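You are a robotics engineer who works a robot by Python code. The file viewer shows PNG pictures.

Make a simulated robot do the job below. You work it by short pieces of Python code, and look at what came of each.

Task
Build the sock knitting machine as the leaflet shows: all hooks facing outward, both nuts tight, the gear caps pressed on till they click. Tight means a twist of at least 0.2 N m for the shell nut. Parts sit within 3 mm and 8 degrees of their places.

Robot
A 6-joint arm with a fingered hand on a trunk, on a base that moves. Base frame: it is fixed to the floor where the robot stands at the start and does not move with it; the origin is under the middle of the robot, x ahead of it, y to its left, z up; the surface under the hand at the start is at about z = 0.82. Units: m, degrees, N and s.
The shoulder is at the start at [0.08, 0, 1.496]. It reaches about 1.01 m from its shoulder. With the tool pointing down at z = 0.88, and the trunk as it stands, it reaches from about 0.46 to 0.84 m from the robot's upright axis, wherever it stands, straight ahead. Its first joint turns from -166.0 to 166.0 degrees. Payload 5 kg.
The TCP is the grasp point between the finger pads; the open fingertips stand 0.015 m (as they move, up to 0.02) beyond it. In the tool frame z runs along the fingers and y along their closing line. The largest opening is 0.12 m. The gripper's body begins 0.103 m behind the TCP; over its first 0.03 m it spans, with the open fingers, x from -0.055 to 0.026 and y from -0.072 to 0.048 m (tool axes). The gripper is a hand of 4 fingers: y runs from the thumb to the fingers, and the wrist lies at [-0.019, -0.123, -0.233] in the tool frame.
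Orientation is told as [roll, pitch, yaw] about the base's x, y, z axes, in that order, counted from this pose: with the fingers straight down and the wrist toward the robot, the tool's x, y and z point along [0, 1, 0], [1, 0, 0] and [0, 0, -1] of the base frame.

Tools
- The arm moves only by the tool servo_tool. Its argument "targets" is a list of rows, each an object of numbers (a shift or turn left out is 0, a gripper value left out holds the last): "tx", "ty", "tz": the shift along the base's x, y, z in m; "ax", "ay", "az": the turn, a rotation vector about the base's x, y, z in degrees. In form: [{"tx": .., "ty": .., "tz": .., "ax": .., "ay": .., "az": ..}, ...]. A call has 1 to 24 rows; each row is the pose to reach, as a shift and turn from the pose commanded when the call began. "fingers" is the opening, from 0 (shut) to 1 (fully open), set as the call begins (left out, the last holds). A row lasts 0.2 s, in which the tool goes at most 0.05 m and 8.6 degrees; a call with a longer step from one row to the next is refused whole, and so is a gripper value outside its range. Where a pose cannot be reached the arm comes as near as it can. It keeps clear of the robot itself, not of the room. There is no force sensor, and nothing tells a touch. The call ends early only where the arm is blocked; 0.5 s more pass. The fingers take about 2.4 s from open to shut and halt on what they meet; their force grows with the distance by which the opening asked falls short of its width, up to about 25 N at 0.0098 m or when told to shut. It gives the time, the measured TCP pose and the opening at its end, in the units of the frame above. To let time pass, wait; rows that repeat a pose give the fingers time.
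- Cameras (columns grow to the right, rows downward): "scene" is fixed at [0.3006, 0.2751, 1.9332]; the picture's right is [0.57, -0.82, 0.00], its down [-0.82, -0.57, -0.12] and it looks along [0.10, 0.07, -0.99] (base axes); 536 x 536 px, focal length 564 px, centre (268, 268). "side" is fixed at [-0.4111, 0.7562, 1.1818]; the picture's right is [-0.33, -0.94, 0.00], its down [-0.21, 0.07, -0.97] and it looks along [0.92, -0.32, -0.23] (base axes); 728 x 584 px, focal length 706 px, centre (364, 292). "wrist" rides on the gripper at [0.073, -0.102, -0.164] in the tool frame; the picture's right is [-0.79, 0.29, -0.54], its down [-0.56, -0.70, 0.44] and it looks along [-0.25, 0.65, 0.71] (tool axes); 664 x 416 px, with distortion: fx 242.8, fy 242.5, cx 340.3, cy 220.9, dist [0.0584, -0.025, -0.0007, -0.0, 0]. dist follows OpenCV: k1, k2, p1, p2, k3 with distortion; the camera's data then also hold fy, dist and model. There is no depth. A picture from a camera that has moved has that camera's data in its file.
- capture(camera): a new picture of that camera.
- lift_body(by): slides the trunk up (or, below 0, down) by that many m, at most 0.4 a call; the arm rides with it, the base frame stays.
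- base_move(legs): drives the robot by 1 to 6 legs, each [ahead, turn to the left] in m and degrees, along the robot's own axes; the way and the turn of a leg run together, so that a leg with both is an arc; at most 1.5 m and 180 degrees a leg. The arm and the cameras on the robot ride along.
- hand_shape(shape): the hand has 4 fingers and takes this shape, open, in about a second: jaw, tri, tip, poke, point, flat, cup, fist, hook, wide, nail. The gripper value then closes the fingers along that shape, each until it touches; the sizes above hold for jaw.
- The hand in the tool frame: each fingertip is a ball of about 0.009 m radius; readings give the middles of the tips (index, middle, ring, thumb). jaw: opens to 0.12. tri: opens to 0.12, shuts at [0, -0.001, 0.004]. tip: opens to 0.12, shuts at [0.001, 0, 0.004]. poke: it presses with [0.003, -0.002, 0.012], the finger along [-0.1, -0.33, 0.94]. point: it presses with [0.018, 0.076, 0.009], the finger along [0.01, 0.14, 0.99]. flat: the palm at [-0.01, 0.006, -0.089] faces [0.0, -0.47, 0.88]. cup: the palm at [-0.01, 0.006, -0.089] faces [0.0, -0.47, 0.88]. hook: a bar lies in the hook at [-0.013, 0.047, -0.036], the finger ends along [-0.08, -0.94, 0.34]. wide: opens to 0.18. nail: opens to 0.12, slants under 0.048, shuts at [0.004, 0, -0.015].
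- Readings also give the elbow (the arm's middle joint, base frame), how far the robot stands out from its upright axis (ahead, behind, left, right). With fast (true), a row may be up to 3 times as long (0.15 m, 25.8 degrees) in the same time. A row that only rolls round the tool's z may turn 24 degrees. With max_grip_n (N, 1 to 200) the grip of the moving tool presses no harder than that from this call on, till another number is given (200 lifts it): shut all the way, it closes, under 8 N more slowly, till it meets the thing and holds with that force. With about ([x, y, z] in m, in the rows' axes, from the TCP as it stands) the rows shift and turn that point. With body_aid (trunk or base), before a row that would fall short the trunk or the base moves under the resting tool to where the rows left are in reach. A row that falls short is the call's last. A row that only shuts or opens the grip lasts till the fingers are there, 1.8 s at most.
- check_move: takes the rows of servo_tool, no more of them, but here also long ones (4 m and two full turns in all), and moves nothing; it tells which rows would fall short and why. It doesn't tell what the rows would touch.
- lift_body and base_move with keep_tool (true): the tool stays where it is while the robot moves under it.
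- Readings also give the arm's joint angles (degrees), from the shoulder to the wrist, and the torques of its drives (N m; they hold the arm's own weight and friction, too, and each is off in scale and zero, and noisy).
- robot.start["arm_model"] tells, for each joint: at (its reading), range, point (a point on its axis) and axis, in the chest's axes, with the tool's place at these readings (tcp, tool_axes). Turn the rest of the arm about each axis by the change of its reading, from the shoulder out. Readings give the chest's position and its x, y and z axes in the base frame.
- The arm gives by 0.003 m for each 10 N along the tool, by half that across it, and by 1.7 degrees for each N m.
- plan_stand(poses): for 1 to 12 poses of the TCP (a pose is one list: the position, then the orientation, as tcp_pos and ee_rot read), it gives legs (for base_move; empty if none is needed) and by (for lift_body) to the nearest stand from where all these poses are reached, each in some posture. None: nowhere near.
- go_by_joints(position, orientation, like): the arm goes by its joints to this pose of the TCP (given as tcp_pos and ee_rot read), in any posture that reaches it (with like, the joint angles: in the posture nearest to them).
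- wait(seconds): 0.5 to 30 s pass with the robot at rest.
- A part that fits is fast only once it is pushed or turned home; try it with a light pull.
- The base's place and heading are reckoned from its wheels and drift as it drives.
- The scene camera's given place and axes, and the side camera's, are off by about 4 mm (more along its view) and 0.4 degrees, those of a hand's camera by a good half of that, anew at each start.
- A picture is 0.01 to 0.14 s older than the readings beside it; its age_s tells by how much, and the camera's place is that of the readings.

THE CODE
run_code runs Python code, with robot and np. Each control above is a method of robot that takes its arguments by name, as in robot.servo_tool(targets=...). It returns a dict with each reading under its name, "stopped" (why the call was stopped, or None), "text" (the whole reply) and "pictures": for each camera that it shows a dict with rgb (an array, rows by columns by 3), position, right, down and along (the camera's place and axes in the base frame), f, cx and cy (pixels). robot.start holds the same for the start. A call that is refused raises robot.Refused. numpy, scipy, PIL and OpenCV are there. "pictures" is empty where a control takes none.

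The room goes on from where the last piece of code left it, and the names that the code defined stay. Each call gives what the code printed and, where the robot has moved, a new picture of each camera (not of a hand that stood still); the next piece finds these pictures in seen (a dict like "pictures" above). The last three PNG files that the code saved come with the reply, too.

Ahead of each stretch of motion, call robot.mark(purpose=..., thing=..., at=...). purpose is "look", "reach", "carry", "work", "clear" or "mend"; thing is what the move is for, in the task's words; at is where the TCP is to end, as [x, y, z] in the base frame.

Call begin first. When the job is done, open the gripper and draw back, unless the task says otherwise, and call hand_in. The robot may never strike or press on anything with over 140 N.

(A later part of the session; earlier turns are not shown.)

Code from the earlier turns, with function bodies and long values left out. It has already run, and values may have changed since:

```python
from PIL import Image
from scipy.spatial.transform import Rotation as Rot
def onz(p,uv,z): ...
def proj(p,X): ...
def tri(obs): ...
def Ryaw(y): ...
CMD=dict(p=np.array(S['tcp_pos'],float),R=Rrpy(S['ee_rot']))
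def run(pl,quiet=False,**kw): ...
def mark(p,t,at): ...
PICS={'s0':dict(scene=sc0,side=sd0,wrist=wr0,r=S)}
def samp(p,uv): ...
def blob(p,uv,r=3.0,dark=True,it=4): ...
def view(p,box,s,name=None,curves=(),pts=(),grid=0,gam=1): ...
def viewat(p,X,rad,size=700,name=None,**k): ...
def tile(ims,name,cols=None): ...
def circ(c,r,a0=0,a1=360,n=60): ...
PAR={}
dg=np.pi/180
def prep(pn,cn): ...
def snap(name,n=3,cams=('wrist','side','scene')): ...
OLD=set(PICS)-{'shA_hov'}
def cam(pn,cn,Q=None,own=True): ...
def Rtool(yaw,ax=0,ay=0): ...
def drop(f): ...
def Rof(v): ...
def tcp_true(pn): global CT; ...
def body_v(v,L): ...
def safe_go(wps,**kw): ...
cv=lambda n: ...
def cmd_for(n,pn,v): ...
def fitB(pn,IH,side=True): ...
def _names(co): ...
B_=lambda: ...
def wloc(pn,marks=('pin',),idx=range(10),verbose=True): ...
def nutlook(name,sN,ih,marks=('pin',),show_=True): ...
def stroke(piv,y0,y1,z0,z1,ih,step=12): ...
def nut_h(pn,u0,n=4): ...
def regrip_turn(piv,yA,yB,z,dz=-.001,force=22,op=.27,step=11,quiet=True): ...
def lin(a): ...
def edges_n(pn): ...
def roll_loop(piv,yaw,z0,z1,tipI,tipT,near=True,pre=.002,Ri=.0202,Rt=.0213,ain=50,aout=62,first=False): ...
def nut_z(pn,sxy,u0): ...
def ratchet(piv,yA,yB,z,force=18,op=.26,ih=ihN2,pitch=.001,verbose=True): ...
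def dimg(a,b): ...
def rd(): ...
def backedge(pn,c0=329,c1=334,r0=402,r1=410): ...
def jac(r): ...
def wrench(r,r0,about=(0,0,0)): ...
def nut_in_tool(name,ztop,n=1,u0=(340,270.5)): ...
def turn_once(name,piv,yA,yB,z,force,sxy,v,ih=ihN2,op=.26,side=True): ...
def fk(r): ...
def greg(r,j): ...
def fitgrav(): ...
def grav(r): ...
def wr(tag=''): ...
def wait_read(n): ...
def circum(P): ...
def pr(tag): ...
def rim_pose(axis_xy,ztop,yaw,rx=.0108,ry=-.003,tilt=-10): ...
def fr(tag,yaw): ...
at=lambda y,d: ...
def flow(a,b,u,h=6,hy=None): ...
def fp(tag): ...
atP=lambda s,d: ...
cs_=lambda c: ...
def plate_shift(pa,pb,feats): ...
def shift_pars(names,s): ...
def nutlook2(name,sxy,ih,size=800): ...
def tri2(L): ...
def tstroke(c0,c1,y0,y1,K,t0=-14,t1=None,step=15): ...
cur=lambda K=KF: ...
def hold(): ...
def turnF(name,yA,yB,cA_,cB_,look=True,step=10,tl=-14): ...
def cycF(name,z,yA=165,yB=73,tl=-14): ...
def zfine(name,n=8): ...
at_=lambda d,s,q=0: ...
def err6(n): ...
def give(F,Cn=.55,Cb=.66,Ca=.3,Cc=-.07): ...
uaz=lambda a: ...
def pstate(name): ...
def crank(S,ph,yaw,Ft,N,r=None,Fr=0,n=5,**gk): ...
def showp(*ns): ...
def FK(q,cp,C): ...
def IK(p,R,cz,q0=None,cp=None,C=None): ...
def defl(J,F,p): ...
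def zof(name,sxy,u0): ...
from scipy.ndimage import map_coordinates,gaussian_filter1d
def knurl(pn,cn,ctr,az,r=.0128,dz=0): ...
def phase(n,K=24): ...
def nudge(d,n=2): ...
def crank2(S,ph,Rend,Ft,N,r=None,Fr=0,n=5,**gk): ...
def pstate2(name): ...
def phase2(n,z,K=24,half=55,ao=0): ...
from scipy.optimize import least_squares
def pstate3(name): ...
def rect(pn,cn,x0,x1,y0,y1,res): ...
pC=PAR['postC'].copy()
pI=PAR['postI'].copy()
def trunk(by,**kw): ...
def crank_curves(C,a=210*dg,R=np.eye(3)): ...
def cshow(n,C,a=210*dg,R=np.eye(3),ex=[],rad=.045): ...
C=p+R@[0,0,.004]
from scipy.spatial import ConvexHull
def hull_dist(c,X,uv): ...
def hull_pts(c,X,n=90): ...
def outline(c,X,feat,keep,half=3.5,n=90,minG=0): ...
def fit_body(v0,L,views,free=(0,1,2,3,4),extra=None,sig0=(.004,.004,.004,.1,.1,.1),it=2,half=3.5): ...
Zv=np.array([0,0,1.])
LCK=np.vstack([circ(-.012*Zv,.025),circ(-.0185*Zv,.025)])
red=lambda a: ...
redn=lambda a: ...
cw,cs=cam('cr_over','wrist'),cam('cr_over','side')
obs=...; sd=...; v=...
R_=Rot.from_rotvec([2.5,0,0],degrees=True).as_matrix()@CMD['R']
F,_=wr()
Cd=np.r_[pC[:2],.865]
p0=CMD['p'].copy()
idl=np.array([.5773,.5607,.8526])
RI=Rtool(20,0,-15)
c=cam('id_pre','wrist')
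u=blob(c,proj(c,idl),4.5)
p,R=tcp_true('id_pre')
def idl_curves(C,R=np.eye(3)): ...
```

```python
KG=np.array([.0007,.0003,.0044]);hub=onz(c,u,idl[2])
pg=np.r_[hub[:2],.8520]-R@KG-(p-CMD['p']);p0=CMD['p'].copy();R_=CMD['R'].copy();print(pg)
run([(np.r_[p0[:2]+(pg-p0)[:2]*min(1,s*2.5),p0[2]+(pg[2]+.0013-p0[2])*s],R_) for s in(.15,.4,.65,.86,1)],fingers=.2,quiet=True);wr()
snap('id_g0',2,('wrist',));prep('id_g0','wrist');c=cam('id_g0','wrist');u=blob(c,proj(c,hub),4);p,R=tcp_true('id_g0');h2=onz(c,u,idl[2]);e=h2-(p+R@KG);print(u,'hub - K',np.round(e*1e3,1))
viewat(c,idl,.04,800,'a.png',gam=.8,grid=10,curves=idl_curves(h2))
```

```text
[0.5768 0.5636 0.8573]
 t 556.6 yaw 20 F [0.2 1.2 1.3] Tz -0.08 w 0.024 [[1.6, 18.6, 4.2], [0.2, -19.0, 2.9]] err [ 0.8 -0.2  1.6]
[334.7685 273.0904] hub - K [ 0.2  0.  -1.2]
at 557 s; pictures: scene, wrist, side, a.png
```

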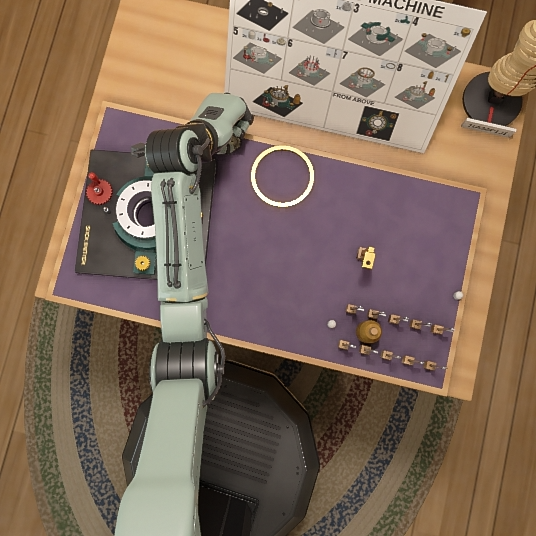

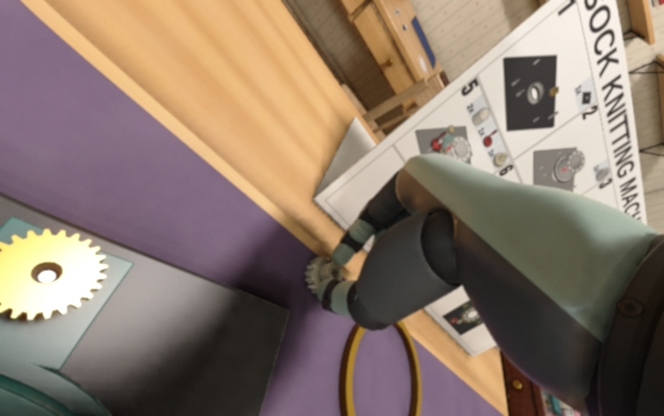

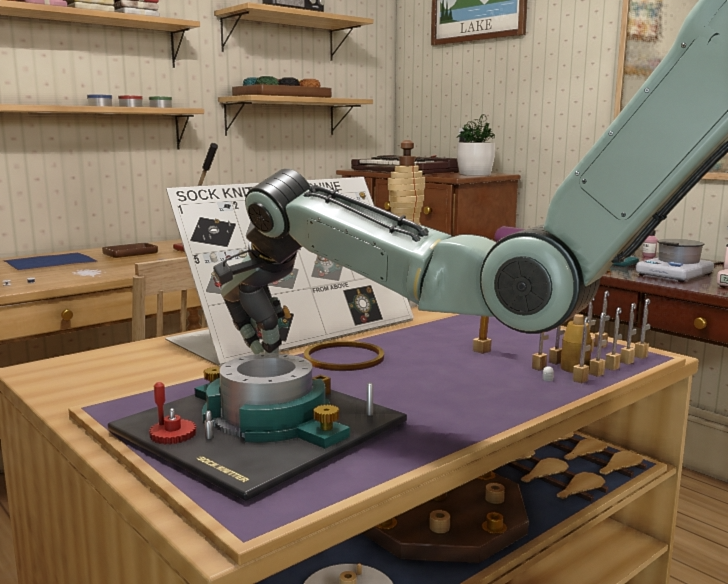

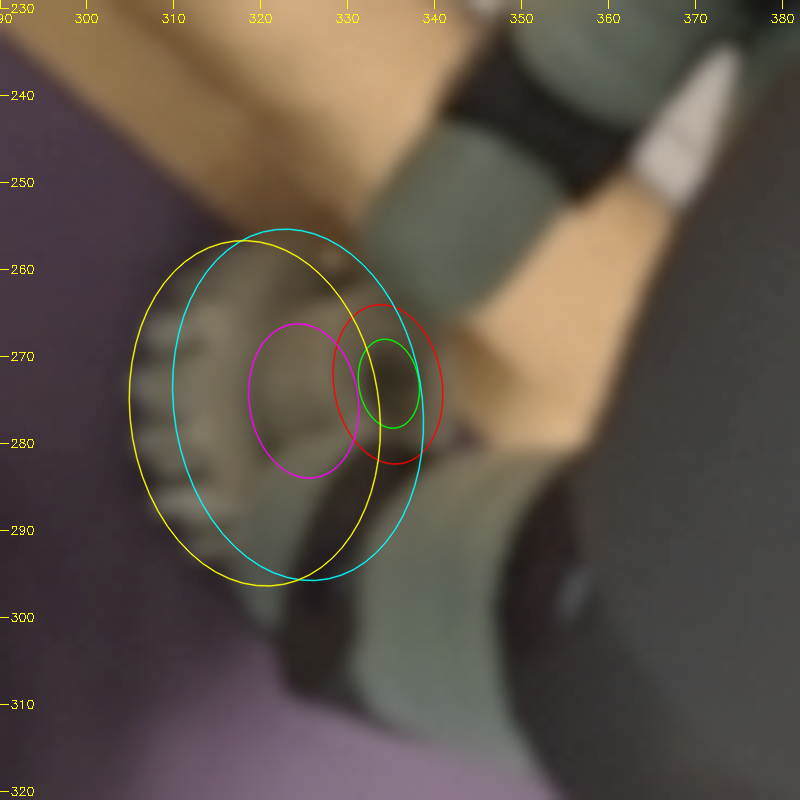

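```python
p0=CMD['p']+[0,0,-.0023]
run([(p0,R_)],quiet=True);run([(p0,R_)]*2,fingers=.02,max_grip_n=12,quiet=True);wr()
mark('carry','idler gear',np.r_[pI[:2],.869])
run([(p0+[0,0,z],R_) for z in(.002,.006,.012,.02)],quiet=True);wr()
snap('id_lift',3,('wrist','side'));prep('id_lift','wrist');p,R=tcp_true('id_lift');C=p+R@KG;c=cam('id_lift','wrist');u=blob(c,proj(c,C),4);print(u,proj(c,C))
tile([viewat(cam('id_lift',c_),C,.04,800,gam=.8,grid=10,curves=idl_curves(C)) for c_ in('wrist','side')],'a.png')
```

```text
t 558.4 yaw 20 F [-0.   0.7  0.8] Tz -0.01 w 0.0153 [[1.9, 15.2, 5.2], [0.1, -14.6, 2.8]] err [1.2 0.4 0.8]
 t 559.6 yaw 20 F [-0.1 -0.1 -0.1] Tz 0.02 w 0.0119 [[1.9, 15.2, 5.2], [0.1, -14.6, 2.8]] err [ 0.2 -1.6  1.9]
[337.3134 271.5878] [335.659 273.084]
at 560 s; pictures: scene, wrist, side, a.png
```

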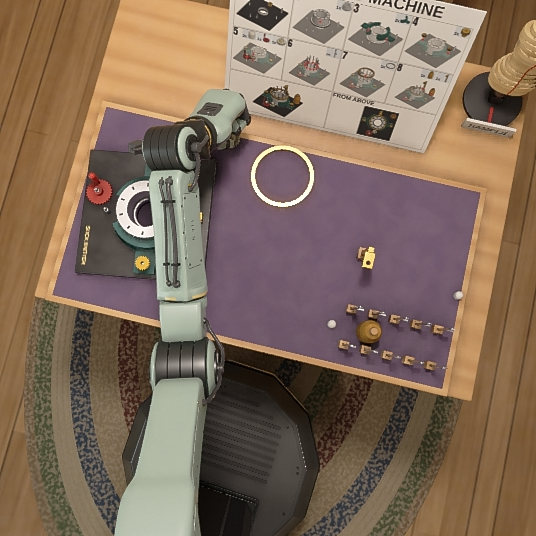

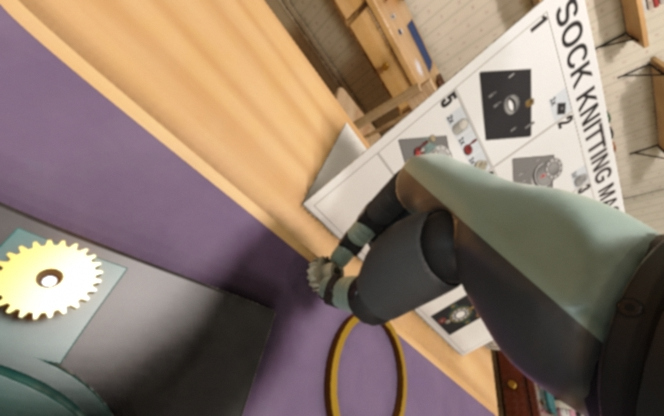

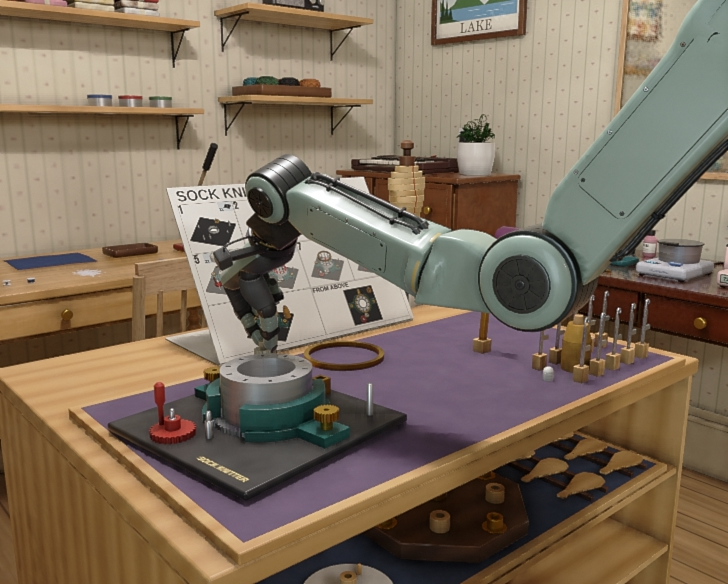

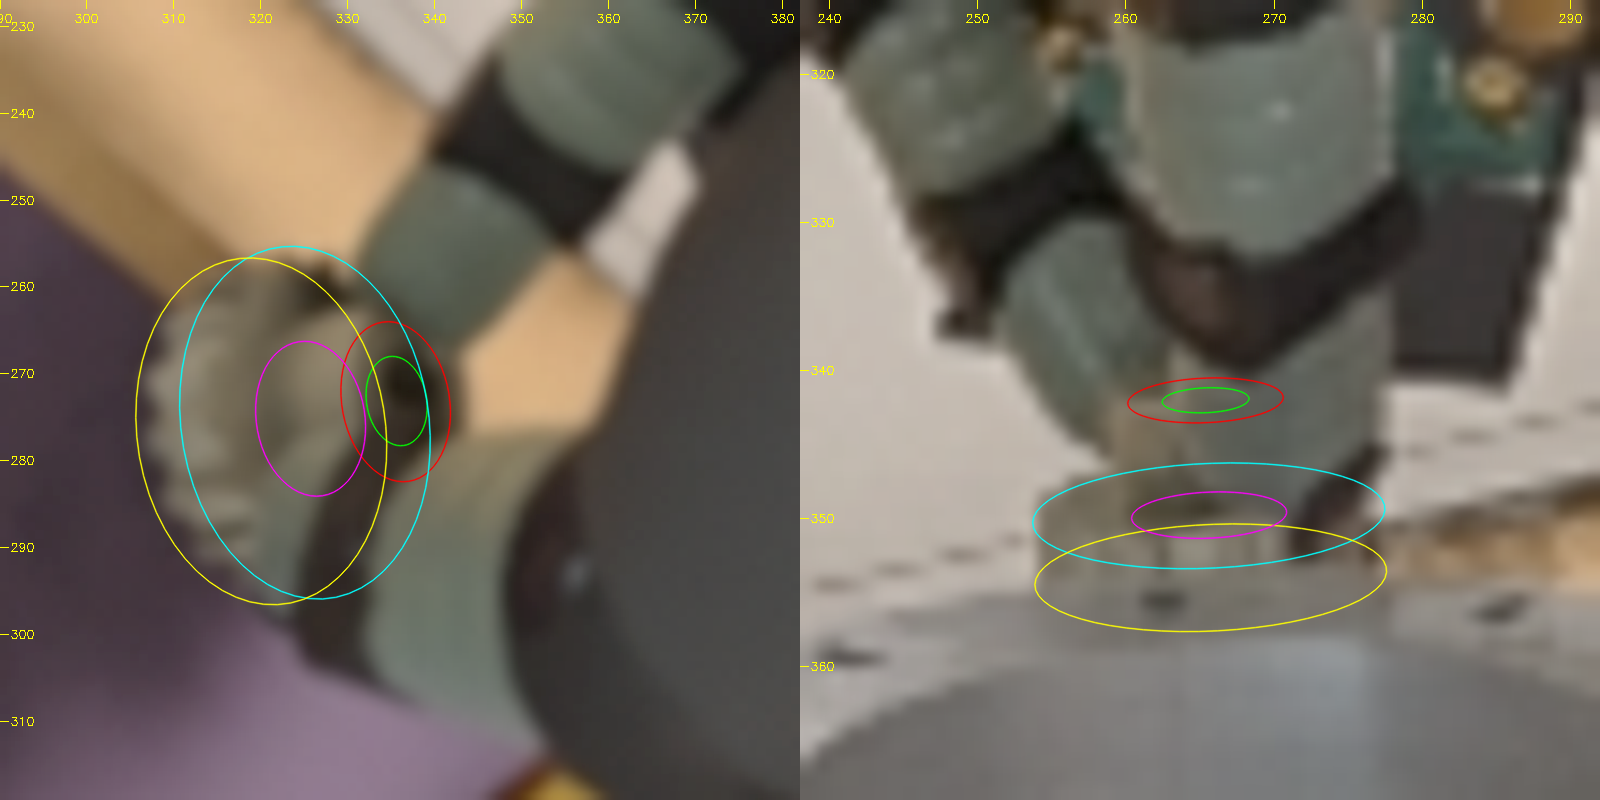

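```python
tg=np.r_[pI[:2],.9005]-RI@KG-np.array([-.0002,-.002,-.0008])
safe_go([(CMD['p']+[-.012,.004,.07],RI),(tg+[.006,0,.043],RI),(tg,RI,.015)],rad=.025)
snap('id_over',3,('wrist','side'));wloc('id_over',());p,R=tcp_true('id_over');C=p+R@KG+[0,0,.0013];c=cam('id_over','wrist');u=blob(c,proj(c,C),4);print(u,(onz(c,u,C[2])-pI)*1e3,(C-pI)*1e3)
def ishow(n,C,R=np.eye(3),ex=[],rad=.035): tile([viewat(cam(n,c_),C+[0,0,-.008],rad,900,gam=.7,grid=10,curves=idl_curves(C,R)+ex) for c_ in('wrist','side')],'a.png')
ishow('id_over',C,ex=[circ(pI,.002),circ(pI-[0,0,.011],.004),circ(pI-[0,0,.03],.004)])
```

```text
t 562.4 tcp [0.3195, 0.6789, 0.9054] [-15.1, 0.1, 19.8] err mm [-0.8  1.3 -0.3] deg [-0.13  0.06 -0.2 ] w 0.0119 stop None
   q [-50.0, 21.9, 0.0, 96.8, -36.2, -98.8, 30.4] tq [-0.17, 19.19, 0.89, 10.63, -1.06, 0.8, 0.24] chest [-0.0787, 0.1863, 1.3683]
0:(-3.37,10.24 q447.16) 1:(2.07,-3.44 q462.35) 2:(1.08,-3.89 q0.42) 3:(19.03,-0.02 q0.00) 4:(0.06,0.11 q0.03) 5:(0.03,-0.01 q0.02) 6:(-0.03,-0.12 q0.03) 7:(-0.36,-0.24 q0.03) 8:(-1.82,1.51 q0.09) 9:(-5.04,-0.14 q0.32) [] 
true-read [-0.06 -2.04 -1.24] true-cmd [-0.91 -0.71 -1.57]
[337.1561 272.2446] [ 0.0429  1.3552 24.9295] [-0.7194  1.2697 24.9295]
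at 562 s; pictures: scene, wrist, side, a.png
```

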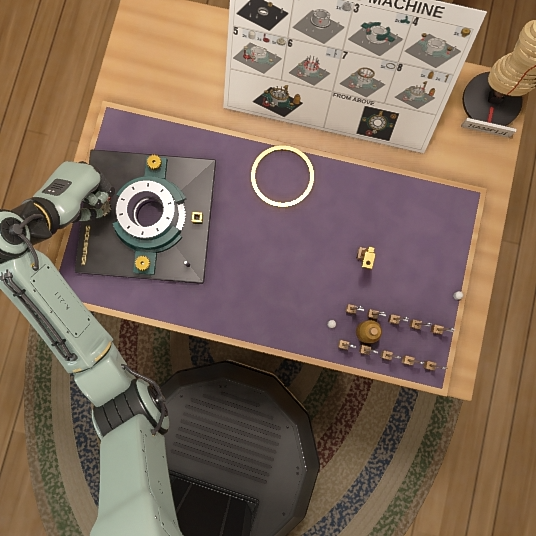

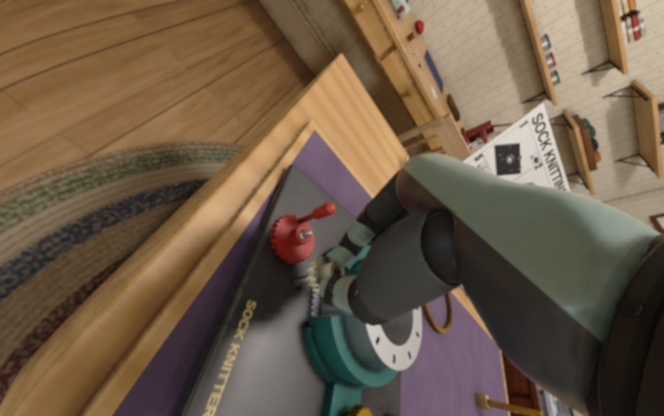

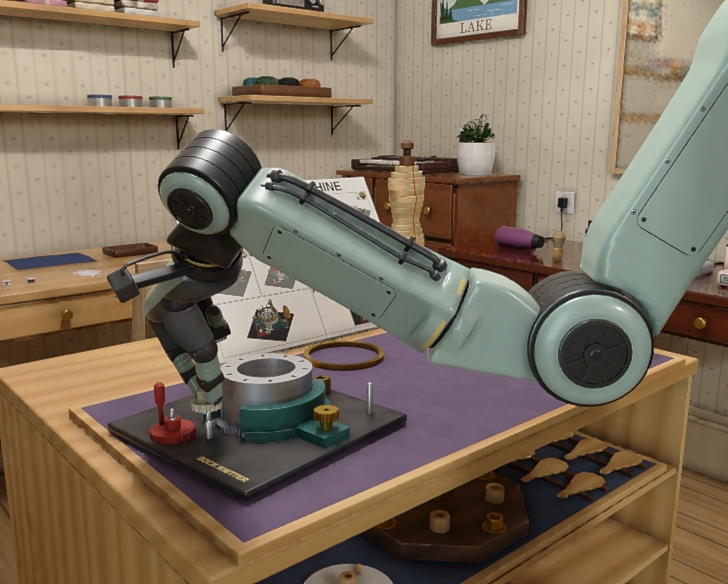

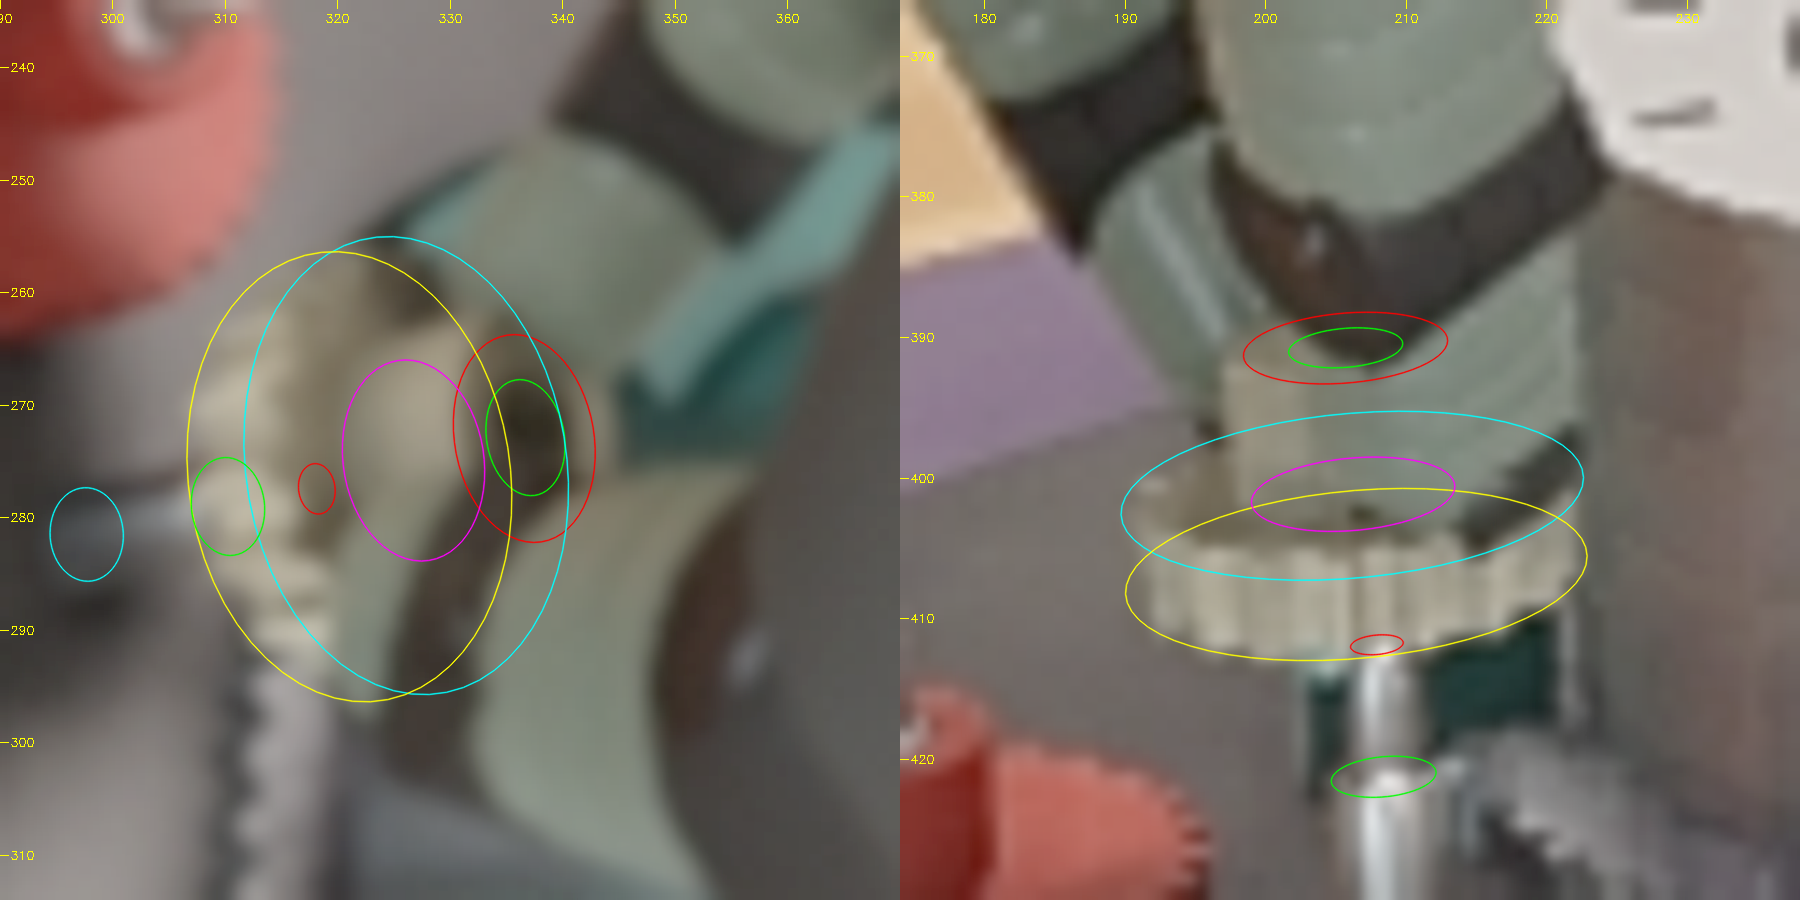

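```python
drop(lambda k:k[1]=='id_over');PAR['w_id_over'][:]=0
wloc('id_over',(),idx=(4,5,6,7));p,R=tcp_true('id_over');cw,cs=cam('id_over','wrist'),cam('id_over','side');prep('id_over','side')
print('postC px',proj(cw,pC),blob(cw,proj(cw,pC),3,dark=False))
LID=np.vstack([circ(-.012*Zv,.0165),circ(-.0185*Zv,.0165)]);C=p+R@KG+[0,0,.0013]
warm=lambda a:a[...,0]*1.0+a[...,1]*.5-1.2*a[...,2]
lum=lambda a:a.mean(-1)
v,sd,obs=fit_body(np.r_[C,0,0,0],LID,[(cw,warm,lambda q:(q[:,0]<316)&(q[:,1]<286)&(q[:,1]>259)),(cs,lum,lambda q:((q[:,1]>400)&(q[:,0]<202))|((q[:,0]>212)&(q[:,0]<220)&(q[:,1]>405)))],extra=lambda w:np.r_[(proj(cw,w[:3])-[337.2,272.4])/.6,(proj(cs,body_v(w,-.015*Zv))[0]-206.4)/.3],sig0=(.004,.004,.002,.04,.04,.1))
print(np.round((v[:3]-pI)*1e3,2),np.round(v[3:5]/dg,1),np.round(sd[:3]*1e3,2),'bottom-post',np.round((body_v(v,-.0185*Zv)-pI)*1e3,2),'post px',proj(cs,pI-[0,0,.005]),'TCP-based',(C-pI)*1e3)
tile([viewat(c,C+[0,0,-.008],.04,900,gam=.7,grid=10,curves=idl_curves(v[:3],Rof(v))+[circ(pC,.002),circ(pI-[0,0,.03],.004)],pts=[o]) for c,o in obs],'a.png')
```

```text
4:(0.06,0.11 q0.03) 5:(0.03,-0.01 q0.02) 6:(-0.03,-0.12 q0.03) 7:(-0.36,-0.24 q0.03) [] 
true-read [-0.06 -2.04 -1.24] true-cmd [-0.91 -0.71 -1.57]
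postC px [310.7129 232.3906] [310.4549 232.7775]
[-0.65  1.22 24.87] [-0.6 -2. ] [0.64 0.29 0.43] bottom-post [0.01 1.02 6.39] post px [208.1346 416.1209] TCP-based [-0.7194  1.2697 24.9295]
at 562 s; pictures: a.png
```

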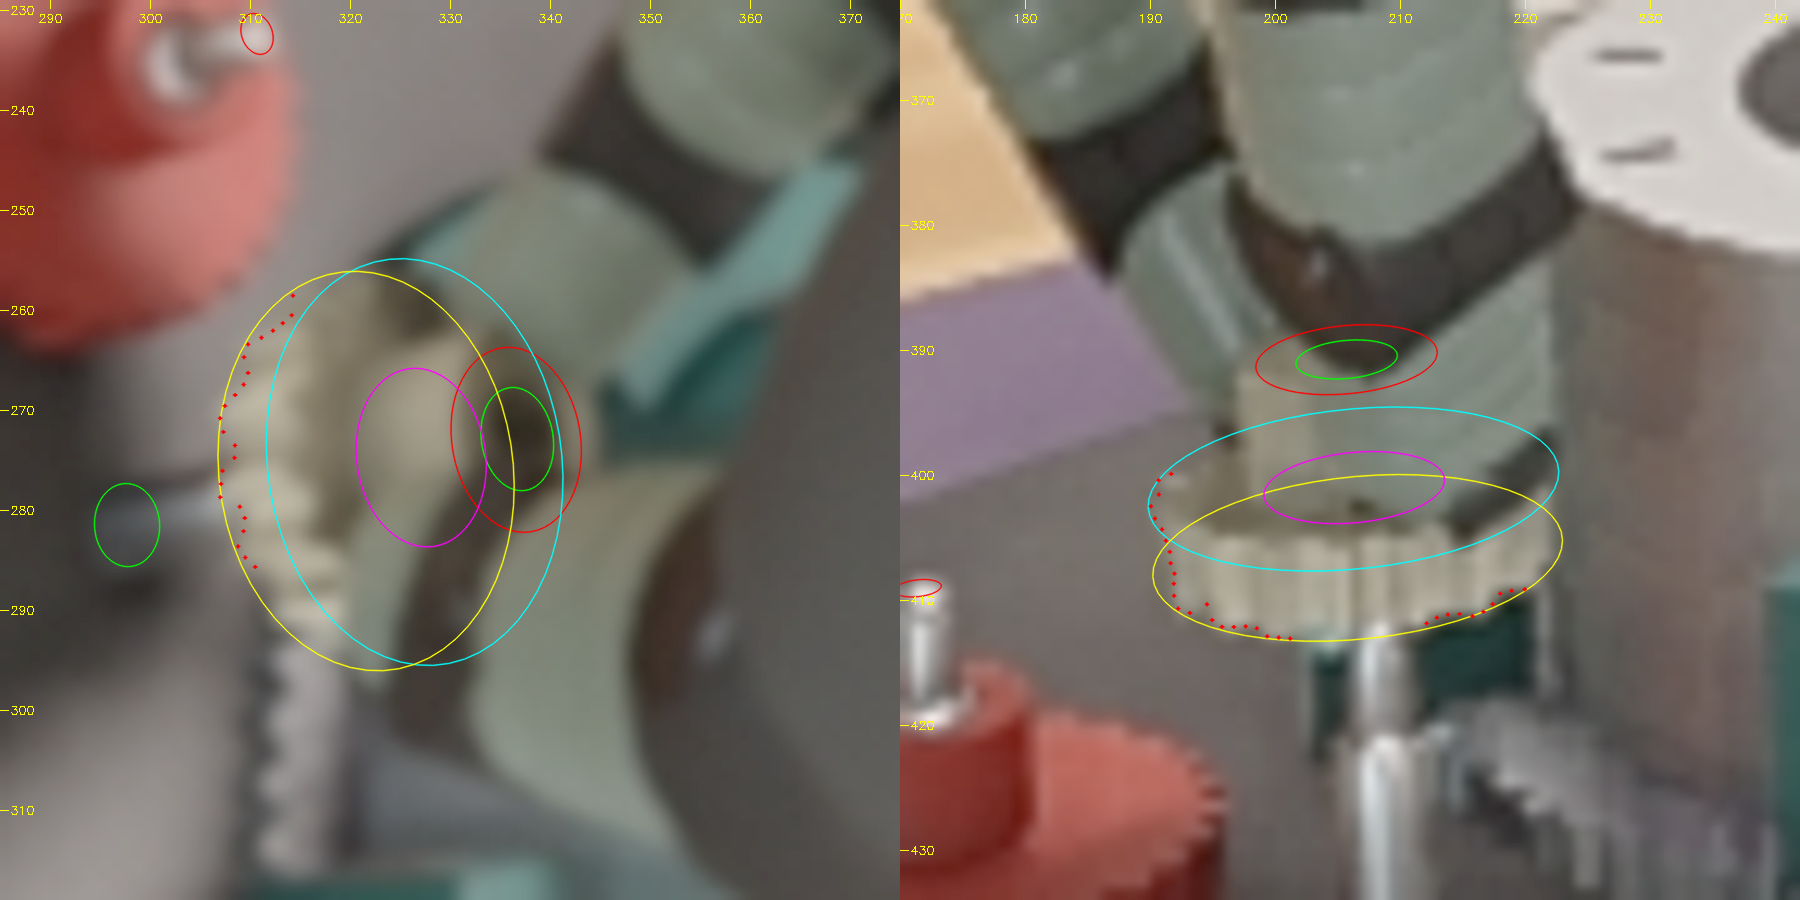

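```python
R_=CMD['R'].copy();p0=CMD['p']+[.0001,-.0017,0]
run([(p0+[0,0,-d*1e-3],R_) for d in(1,3.5,7,11,15,19,23,26)]);F,_=wr()
if np.linalg.norm(F)<3.5: run([(p0+[0,0,-d*1e-3],R_) for d in(29,32,34.5,36.5,37.5)]);wr()
snap('id_down',3,('wrist','side'));wloc('id_down',(),idx=(4,5,6,7),verbose=False)
Id=np.r_[pI[:2],.865];ishow('id_down',Id,ex=[circ(pI,.002)],rad=.045)
```

```text
t 564.5 tcp [0.3217, 0.6764, 0.88] [-15.0, 0.1, 19.8] err mm [1.3 0.5 0.3] deg [-0.03  0.09 -0.2 ] w 0.012 stop None
   q [-49.9, 20.4, 0.0, 94.7, -35.8, -95.8, 32.4] tq [-0.5, 18.84, 0.95, 9.63, -1.03, 0.72, 0.24] chest [-0.0787, 0.1862, 1.3683]
 t 564.5 yaw 20 F [0.6 0.3 0.9] Tz -0.03 w 0.012 [[3.1, 15.1, 4.9], [0.1, -14.6, 2.8]] err [-0.   1.4 -0.3]
t 565.8 tcp [0.3207, 0.6759, 0.8674] [-15.0, 0.1, 19.8] err mm [ 0.3  0.  -0.8] deg [-0.03  0.09 -0.2 ] w 0.0124 stop None
   q [-49.8, 20.0, 0.0, 93.3, -35.7, -94.3, 33.5] tq [-0.31, 17.93, 1.16, 9.52, -1.07, 0.67, 0.24] chest [-0.079, 0.186, 1.3683]
 t 565.8 yaw 20 F [0.5 0.6 1.8] Tz -0.04 w 0.0124 [[3.1, 15.1, 4.9], [0.1, -14.6, 2.8]] err [0.2 0.2 0.8]
at 566 s; pictures: scene, wrist, side, a.png
```

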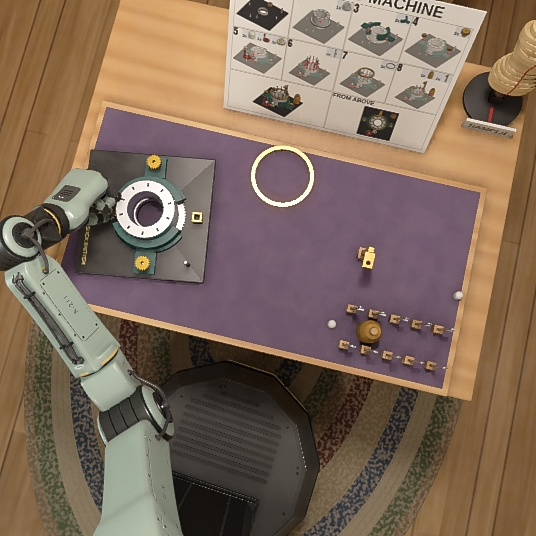

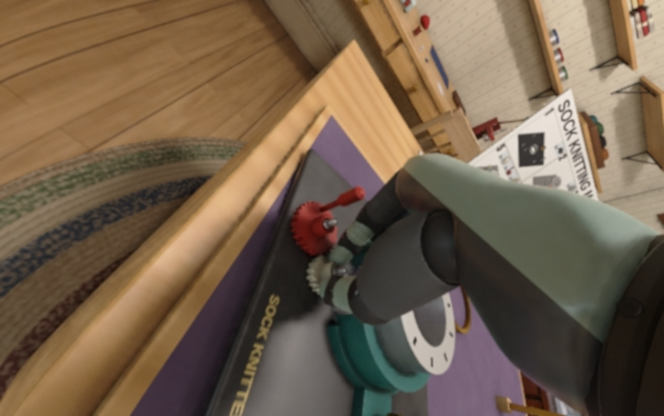

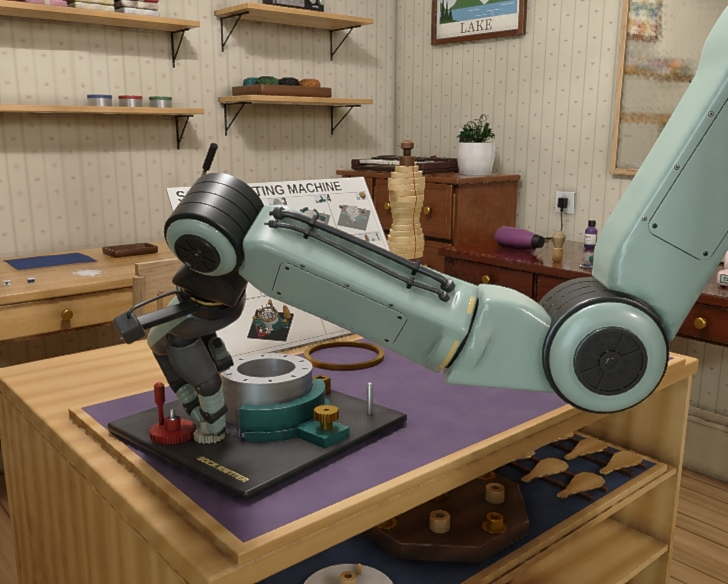

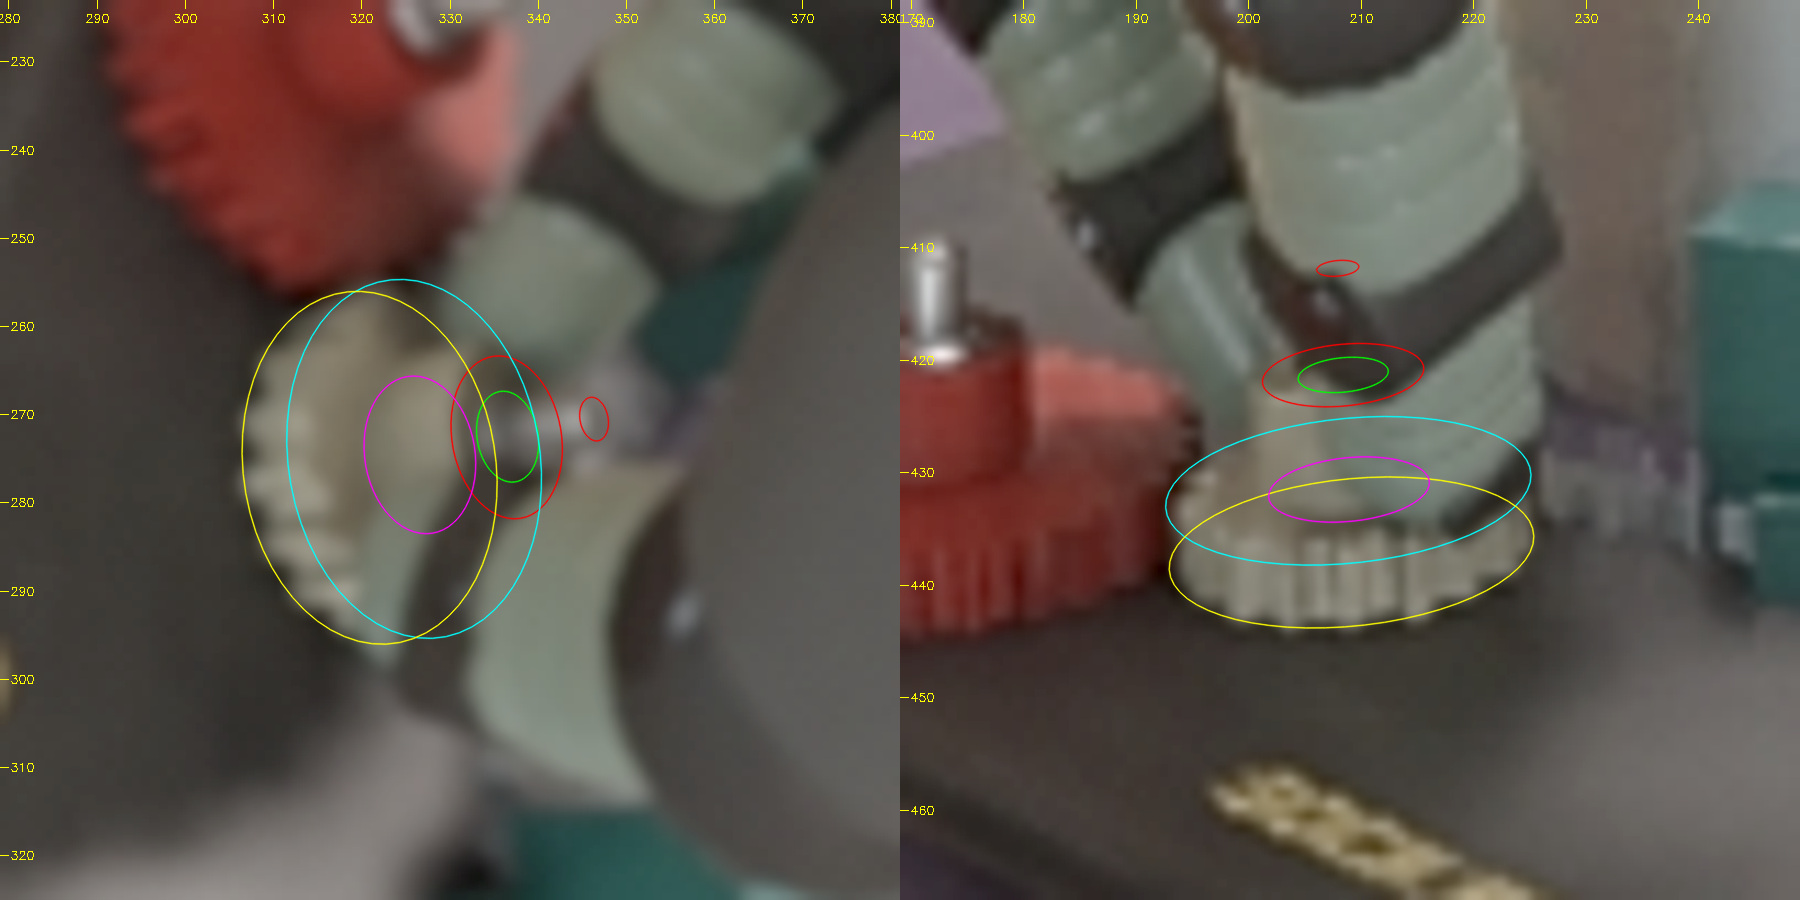

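```python
prep('map1','scene');prep('map1','side')
a=view(PICS['map1']['scene'],(320,280,475,385),12,gam=.8,grid=10);b=view(PICS['map1']['side'],(465,280,660,392),9.5,gam=.7,grid=10)
Image.fromarray(a).save('a.png');Image.fromarray(b).save('b.png');print(OLD)
```

```text
{'cyl_grip', 'cyl_pre', 'cyl_over', 'cyl_done2', 'cyl_lift', 'cyl_done', 'cyl_down', 'shA_hov0', 's0', 'cyl_hover'}
at 566 s; pictures: a.png, b.png
```

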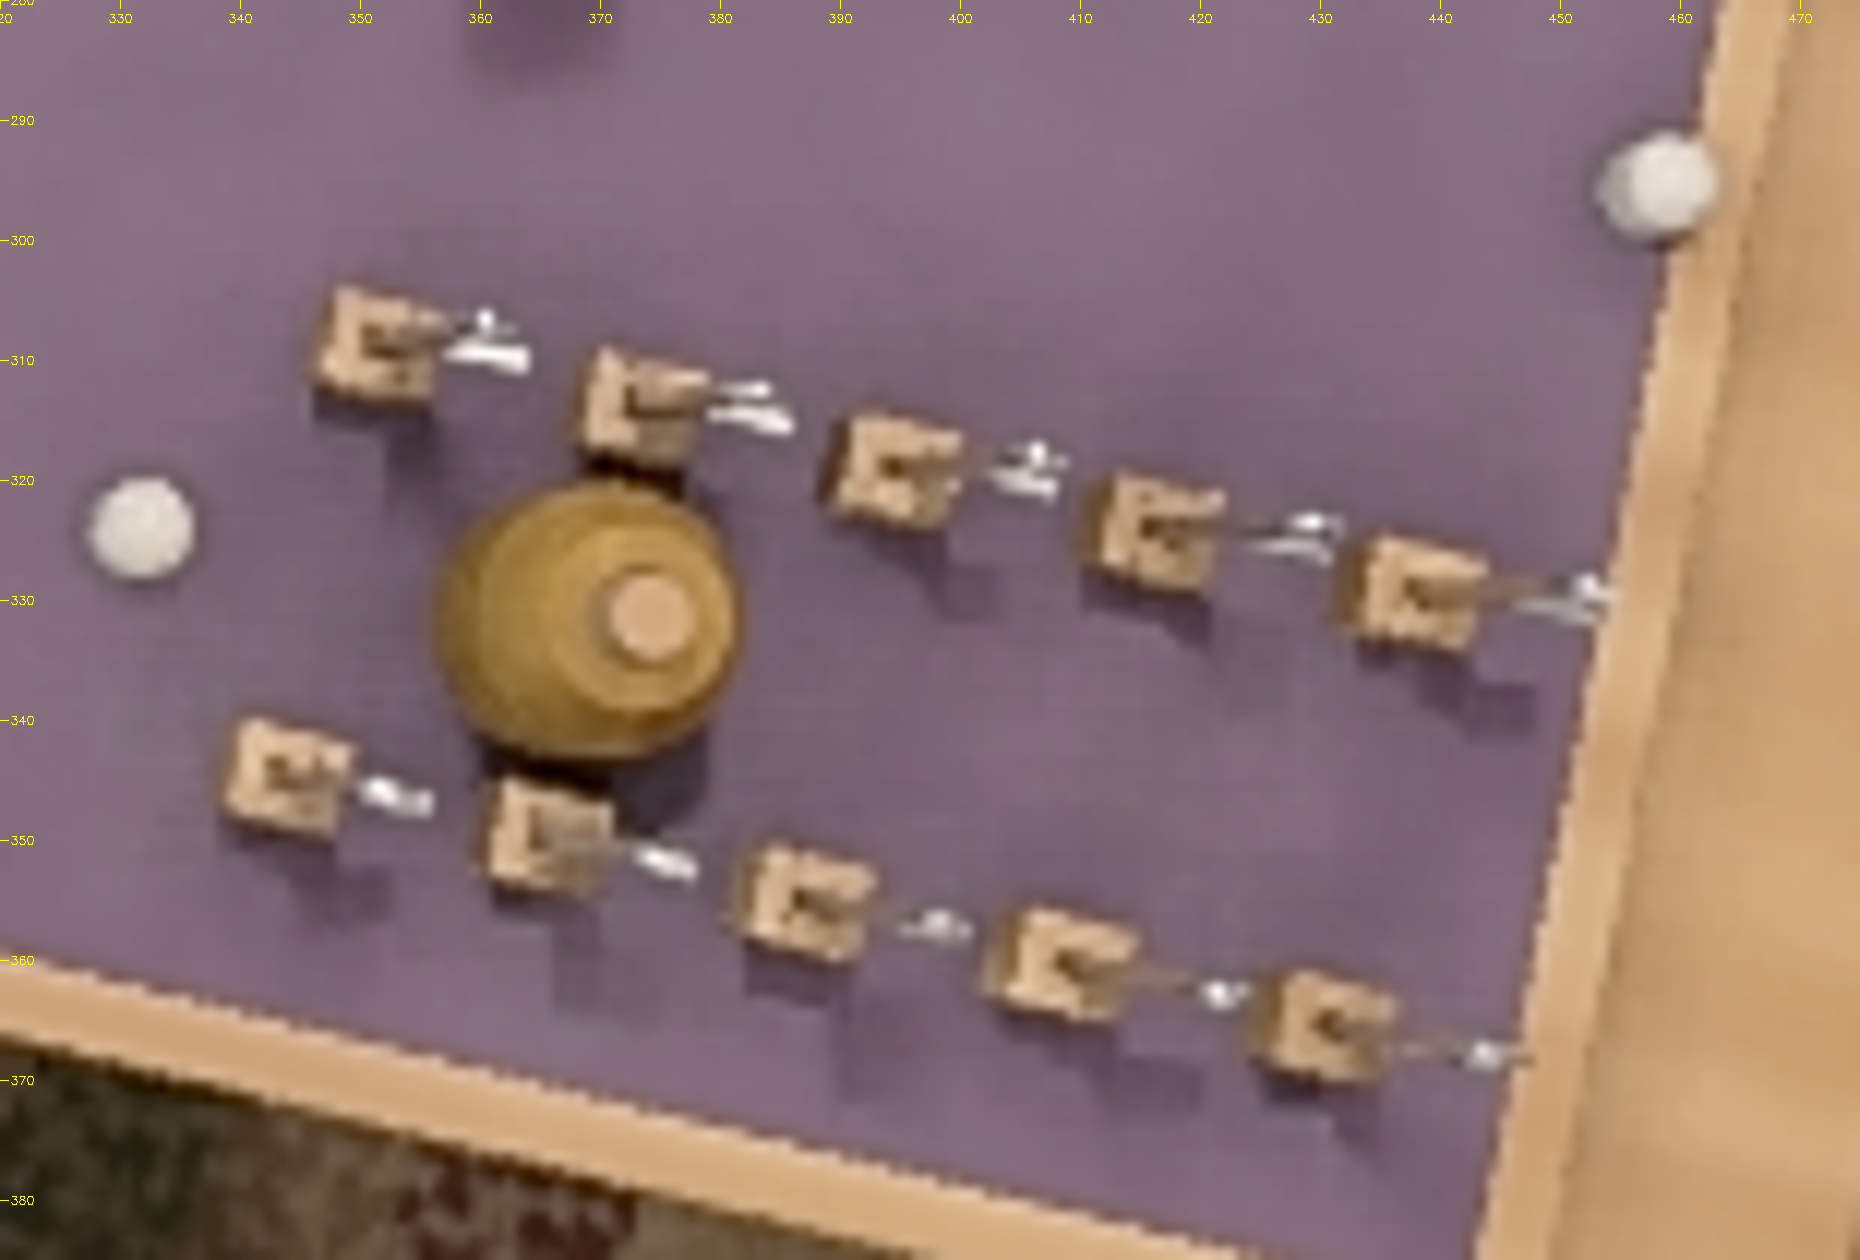

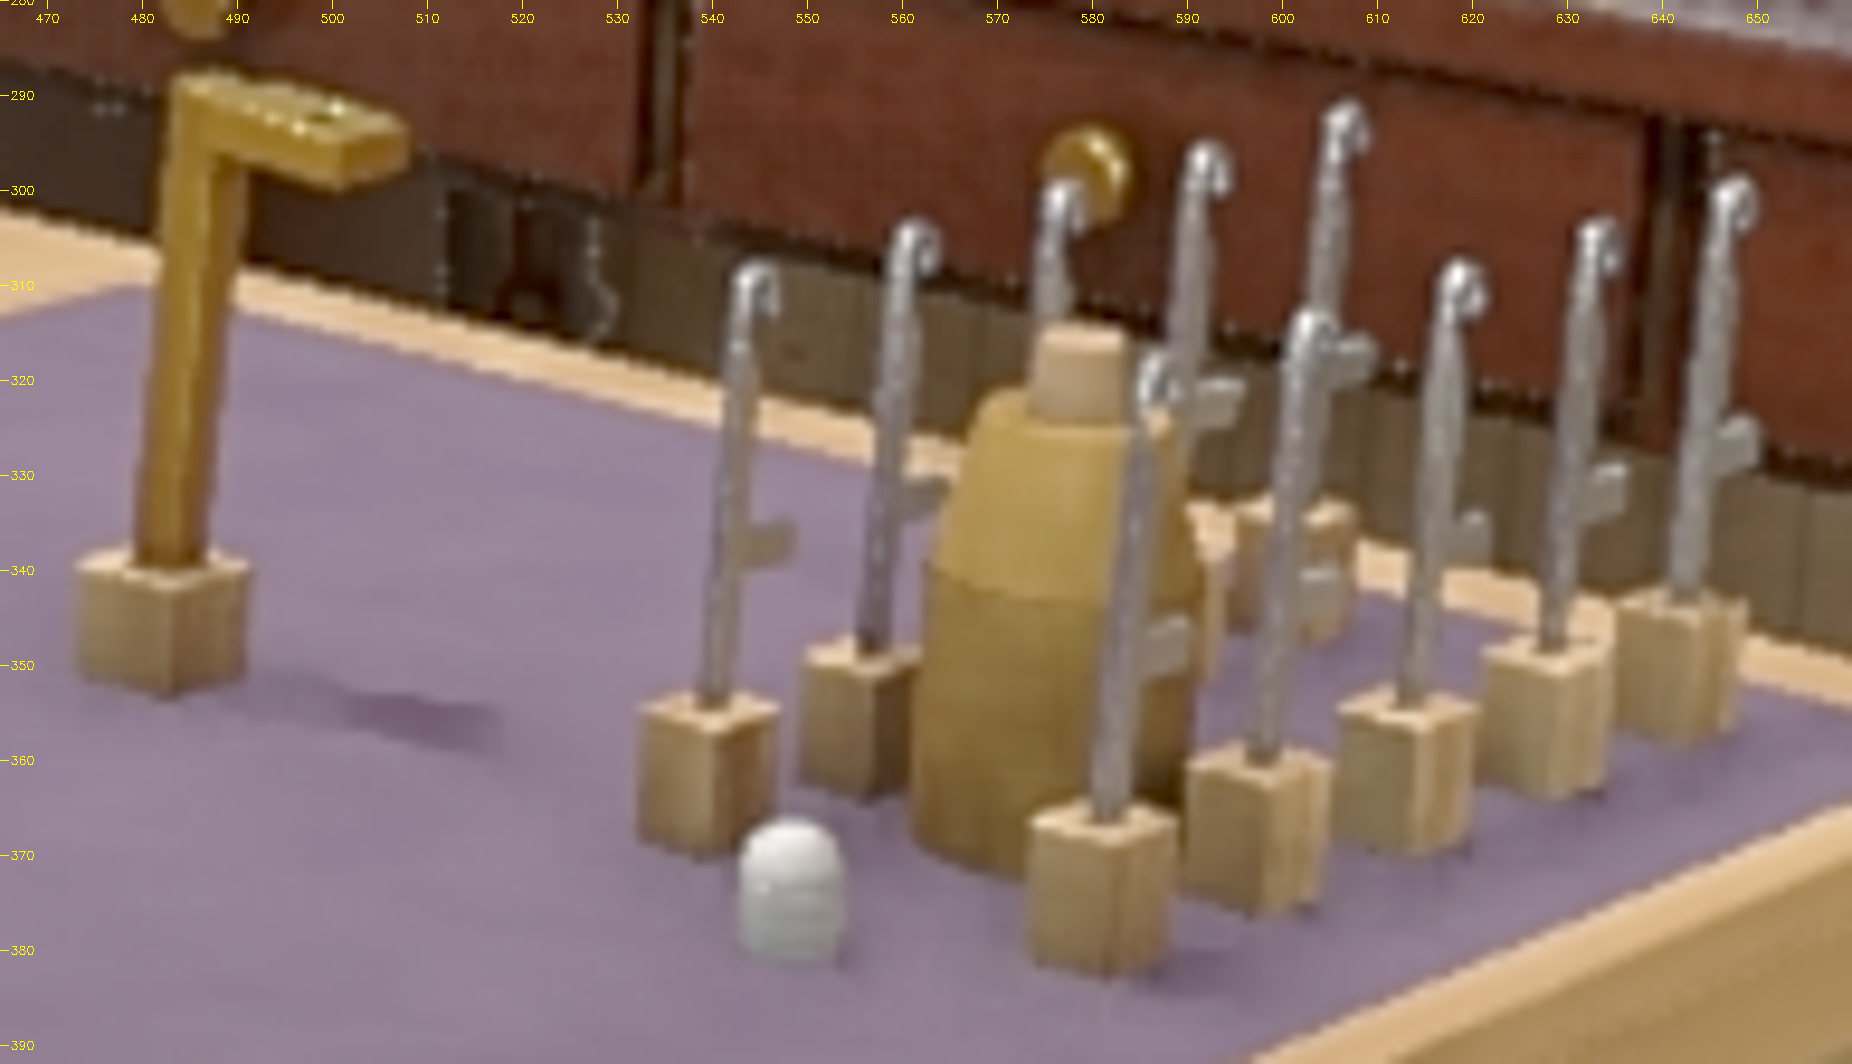

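```python
csc,csd=cam('map1','scene'),cam('map1','side')
def tri3(a,b):
    X,res=tri([(csc,np.array(a,float)),(csd,np.array(b,float))]);return X,res
sc1=[(351.7,308.8),(373.2,313.8),(394.8,319.0),(416.7,324.0),(438.5,329.2)];sc2=[(343.5,344.5),(365.0,349.7),(387.0,355.0),(409.0,360.1),(431,365.3)]
sd1=[(540,354.2),(557,348.3),None,None,(602,333.3)];sd2=[(581.7,365.7),(598.3,359.7),(613.5,354),(628.5,348.4),(642.3,343)]
tp1=[(544.0,307.3),(560.6,303),(576.4,299),(591.4,294.8),(606.1,290.6)];tp2=[(586.4,317),(602.7,312.5),(618.1,307.2),(632.7,303),(647.1,298.2)]
for a,b in zip(sc1+sc2,sd1+sd2):
    if b: print(tri3(a,b))
print('capA',tri3((331.9,323.8),(548.6,366.6)),'mid',tri3((331.6,324),(548.4,372.5)),onz(csd,np.array([548,379.3]),.834))
print('cone',tri3((374.4,331.4),(578.8,315.3)),tri3((373.3,331.4),(578,323.5)))
print('capB',onz(csc,np.array([459.3,295.]),.850),onz(csc,np.array([457.2,296.]),.834))
print('mast',tri3((363,253.5),(482.5,339.3)))
ims=[]
for pn in('cyl_hover','cyl_pre','cyl_lift','shB_pre','shB_lift','shA_pre','nB_hov','nB_pre'):
    ims.append(PICS[pn]['wrist']['rgb'])
tile(ims,'a.png',3)
```

```text
(array([0.4368, 0.1795, 0.8549]), [array([-0., -0.]), array([0.1, 0. ])])
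(array([0.4521, 0.1405, 0.8555]), [array([0.1, 0.2]), array([-0.2, -0. ])])
(array([0.4992, 0.0233, 0.8551]), [array([0. , 0.1]), array([-0.1, -0. ])])
(array([0.3718, 0.1541, 0.8553]), [array([0.1, 0.2]), array([-0.2, -0. ])])
(array([0.3869, 0.1153, 0.8552]), [array([0.1, 0.3]), array([-0.4, -0. ])])
(array([0.4028, 0.0761, 0.8548]), [array([0. , 0.1]), array([-0.1, -0. ])])
(array([0.4186, 0.0368, 0.8548]), [array([0.1, 0.2]), array([-0.3, -0. ])])
(array([ 0.4344, -0.0021,  0.8549]), [array([0.1, 0.2]), array([-0.2,  0. ])])
capA (array([0.3918, 0.1941, 0.8518]), [array([-0., -0.]), array([0.1, 0. ])]) mid (array([0.392 , 0.1937, 0.843 ]), [array([-0. , -0.1]), array([0.1, 0. ])]) [0.3892 0.1957 0.834 ]
cone (array([0.4193, 0.129 , 0.9143]), [array([-0.1, -0.2]), array([0.3, 0. ])]) (array([0.4196, 0.129 , 0.9018]), [array([-0.1, -0.2]), array([0.3, 0. ])])
capB [0.5779 0.0252 0.85  ] [0.578  0.0238 0.834 ]
mast (array([0.5376, 0.2209, 0.8532]), [array([0.1, 0.2]), array([-0.3, -0. ])])
at 566 s; pictures: a.png
```

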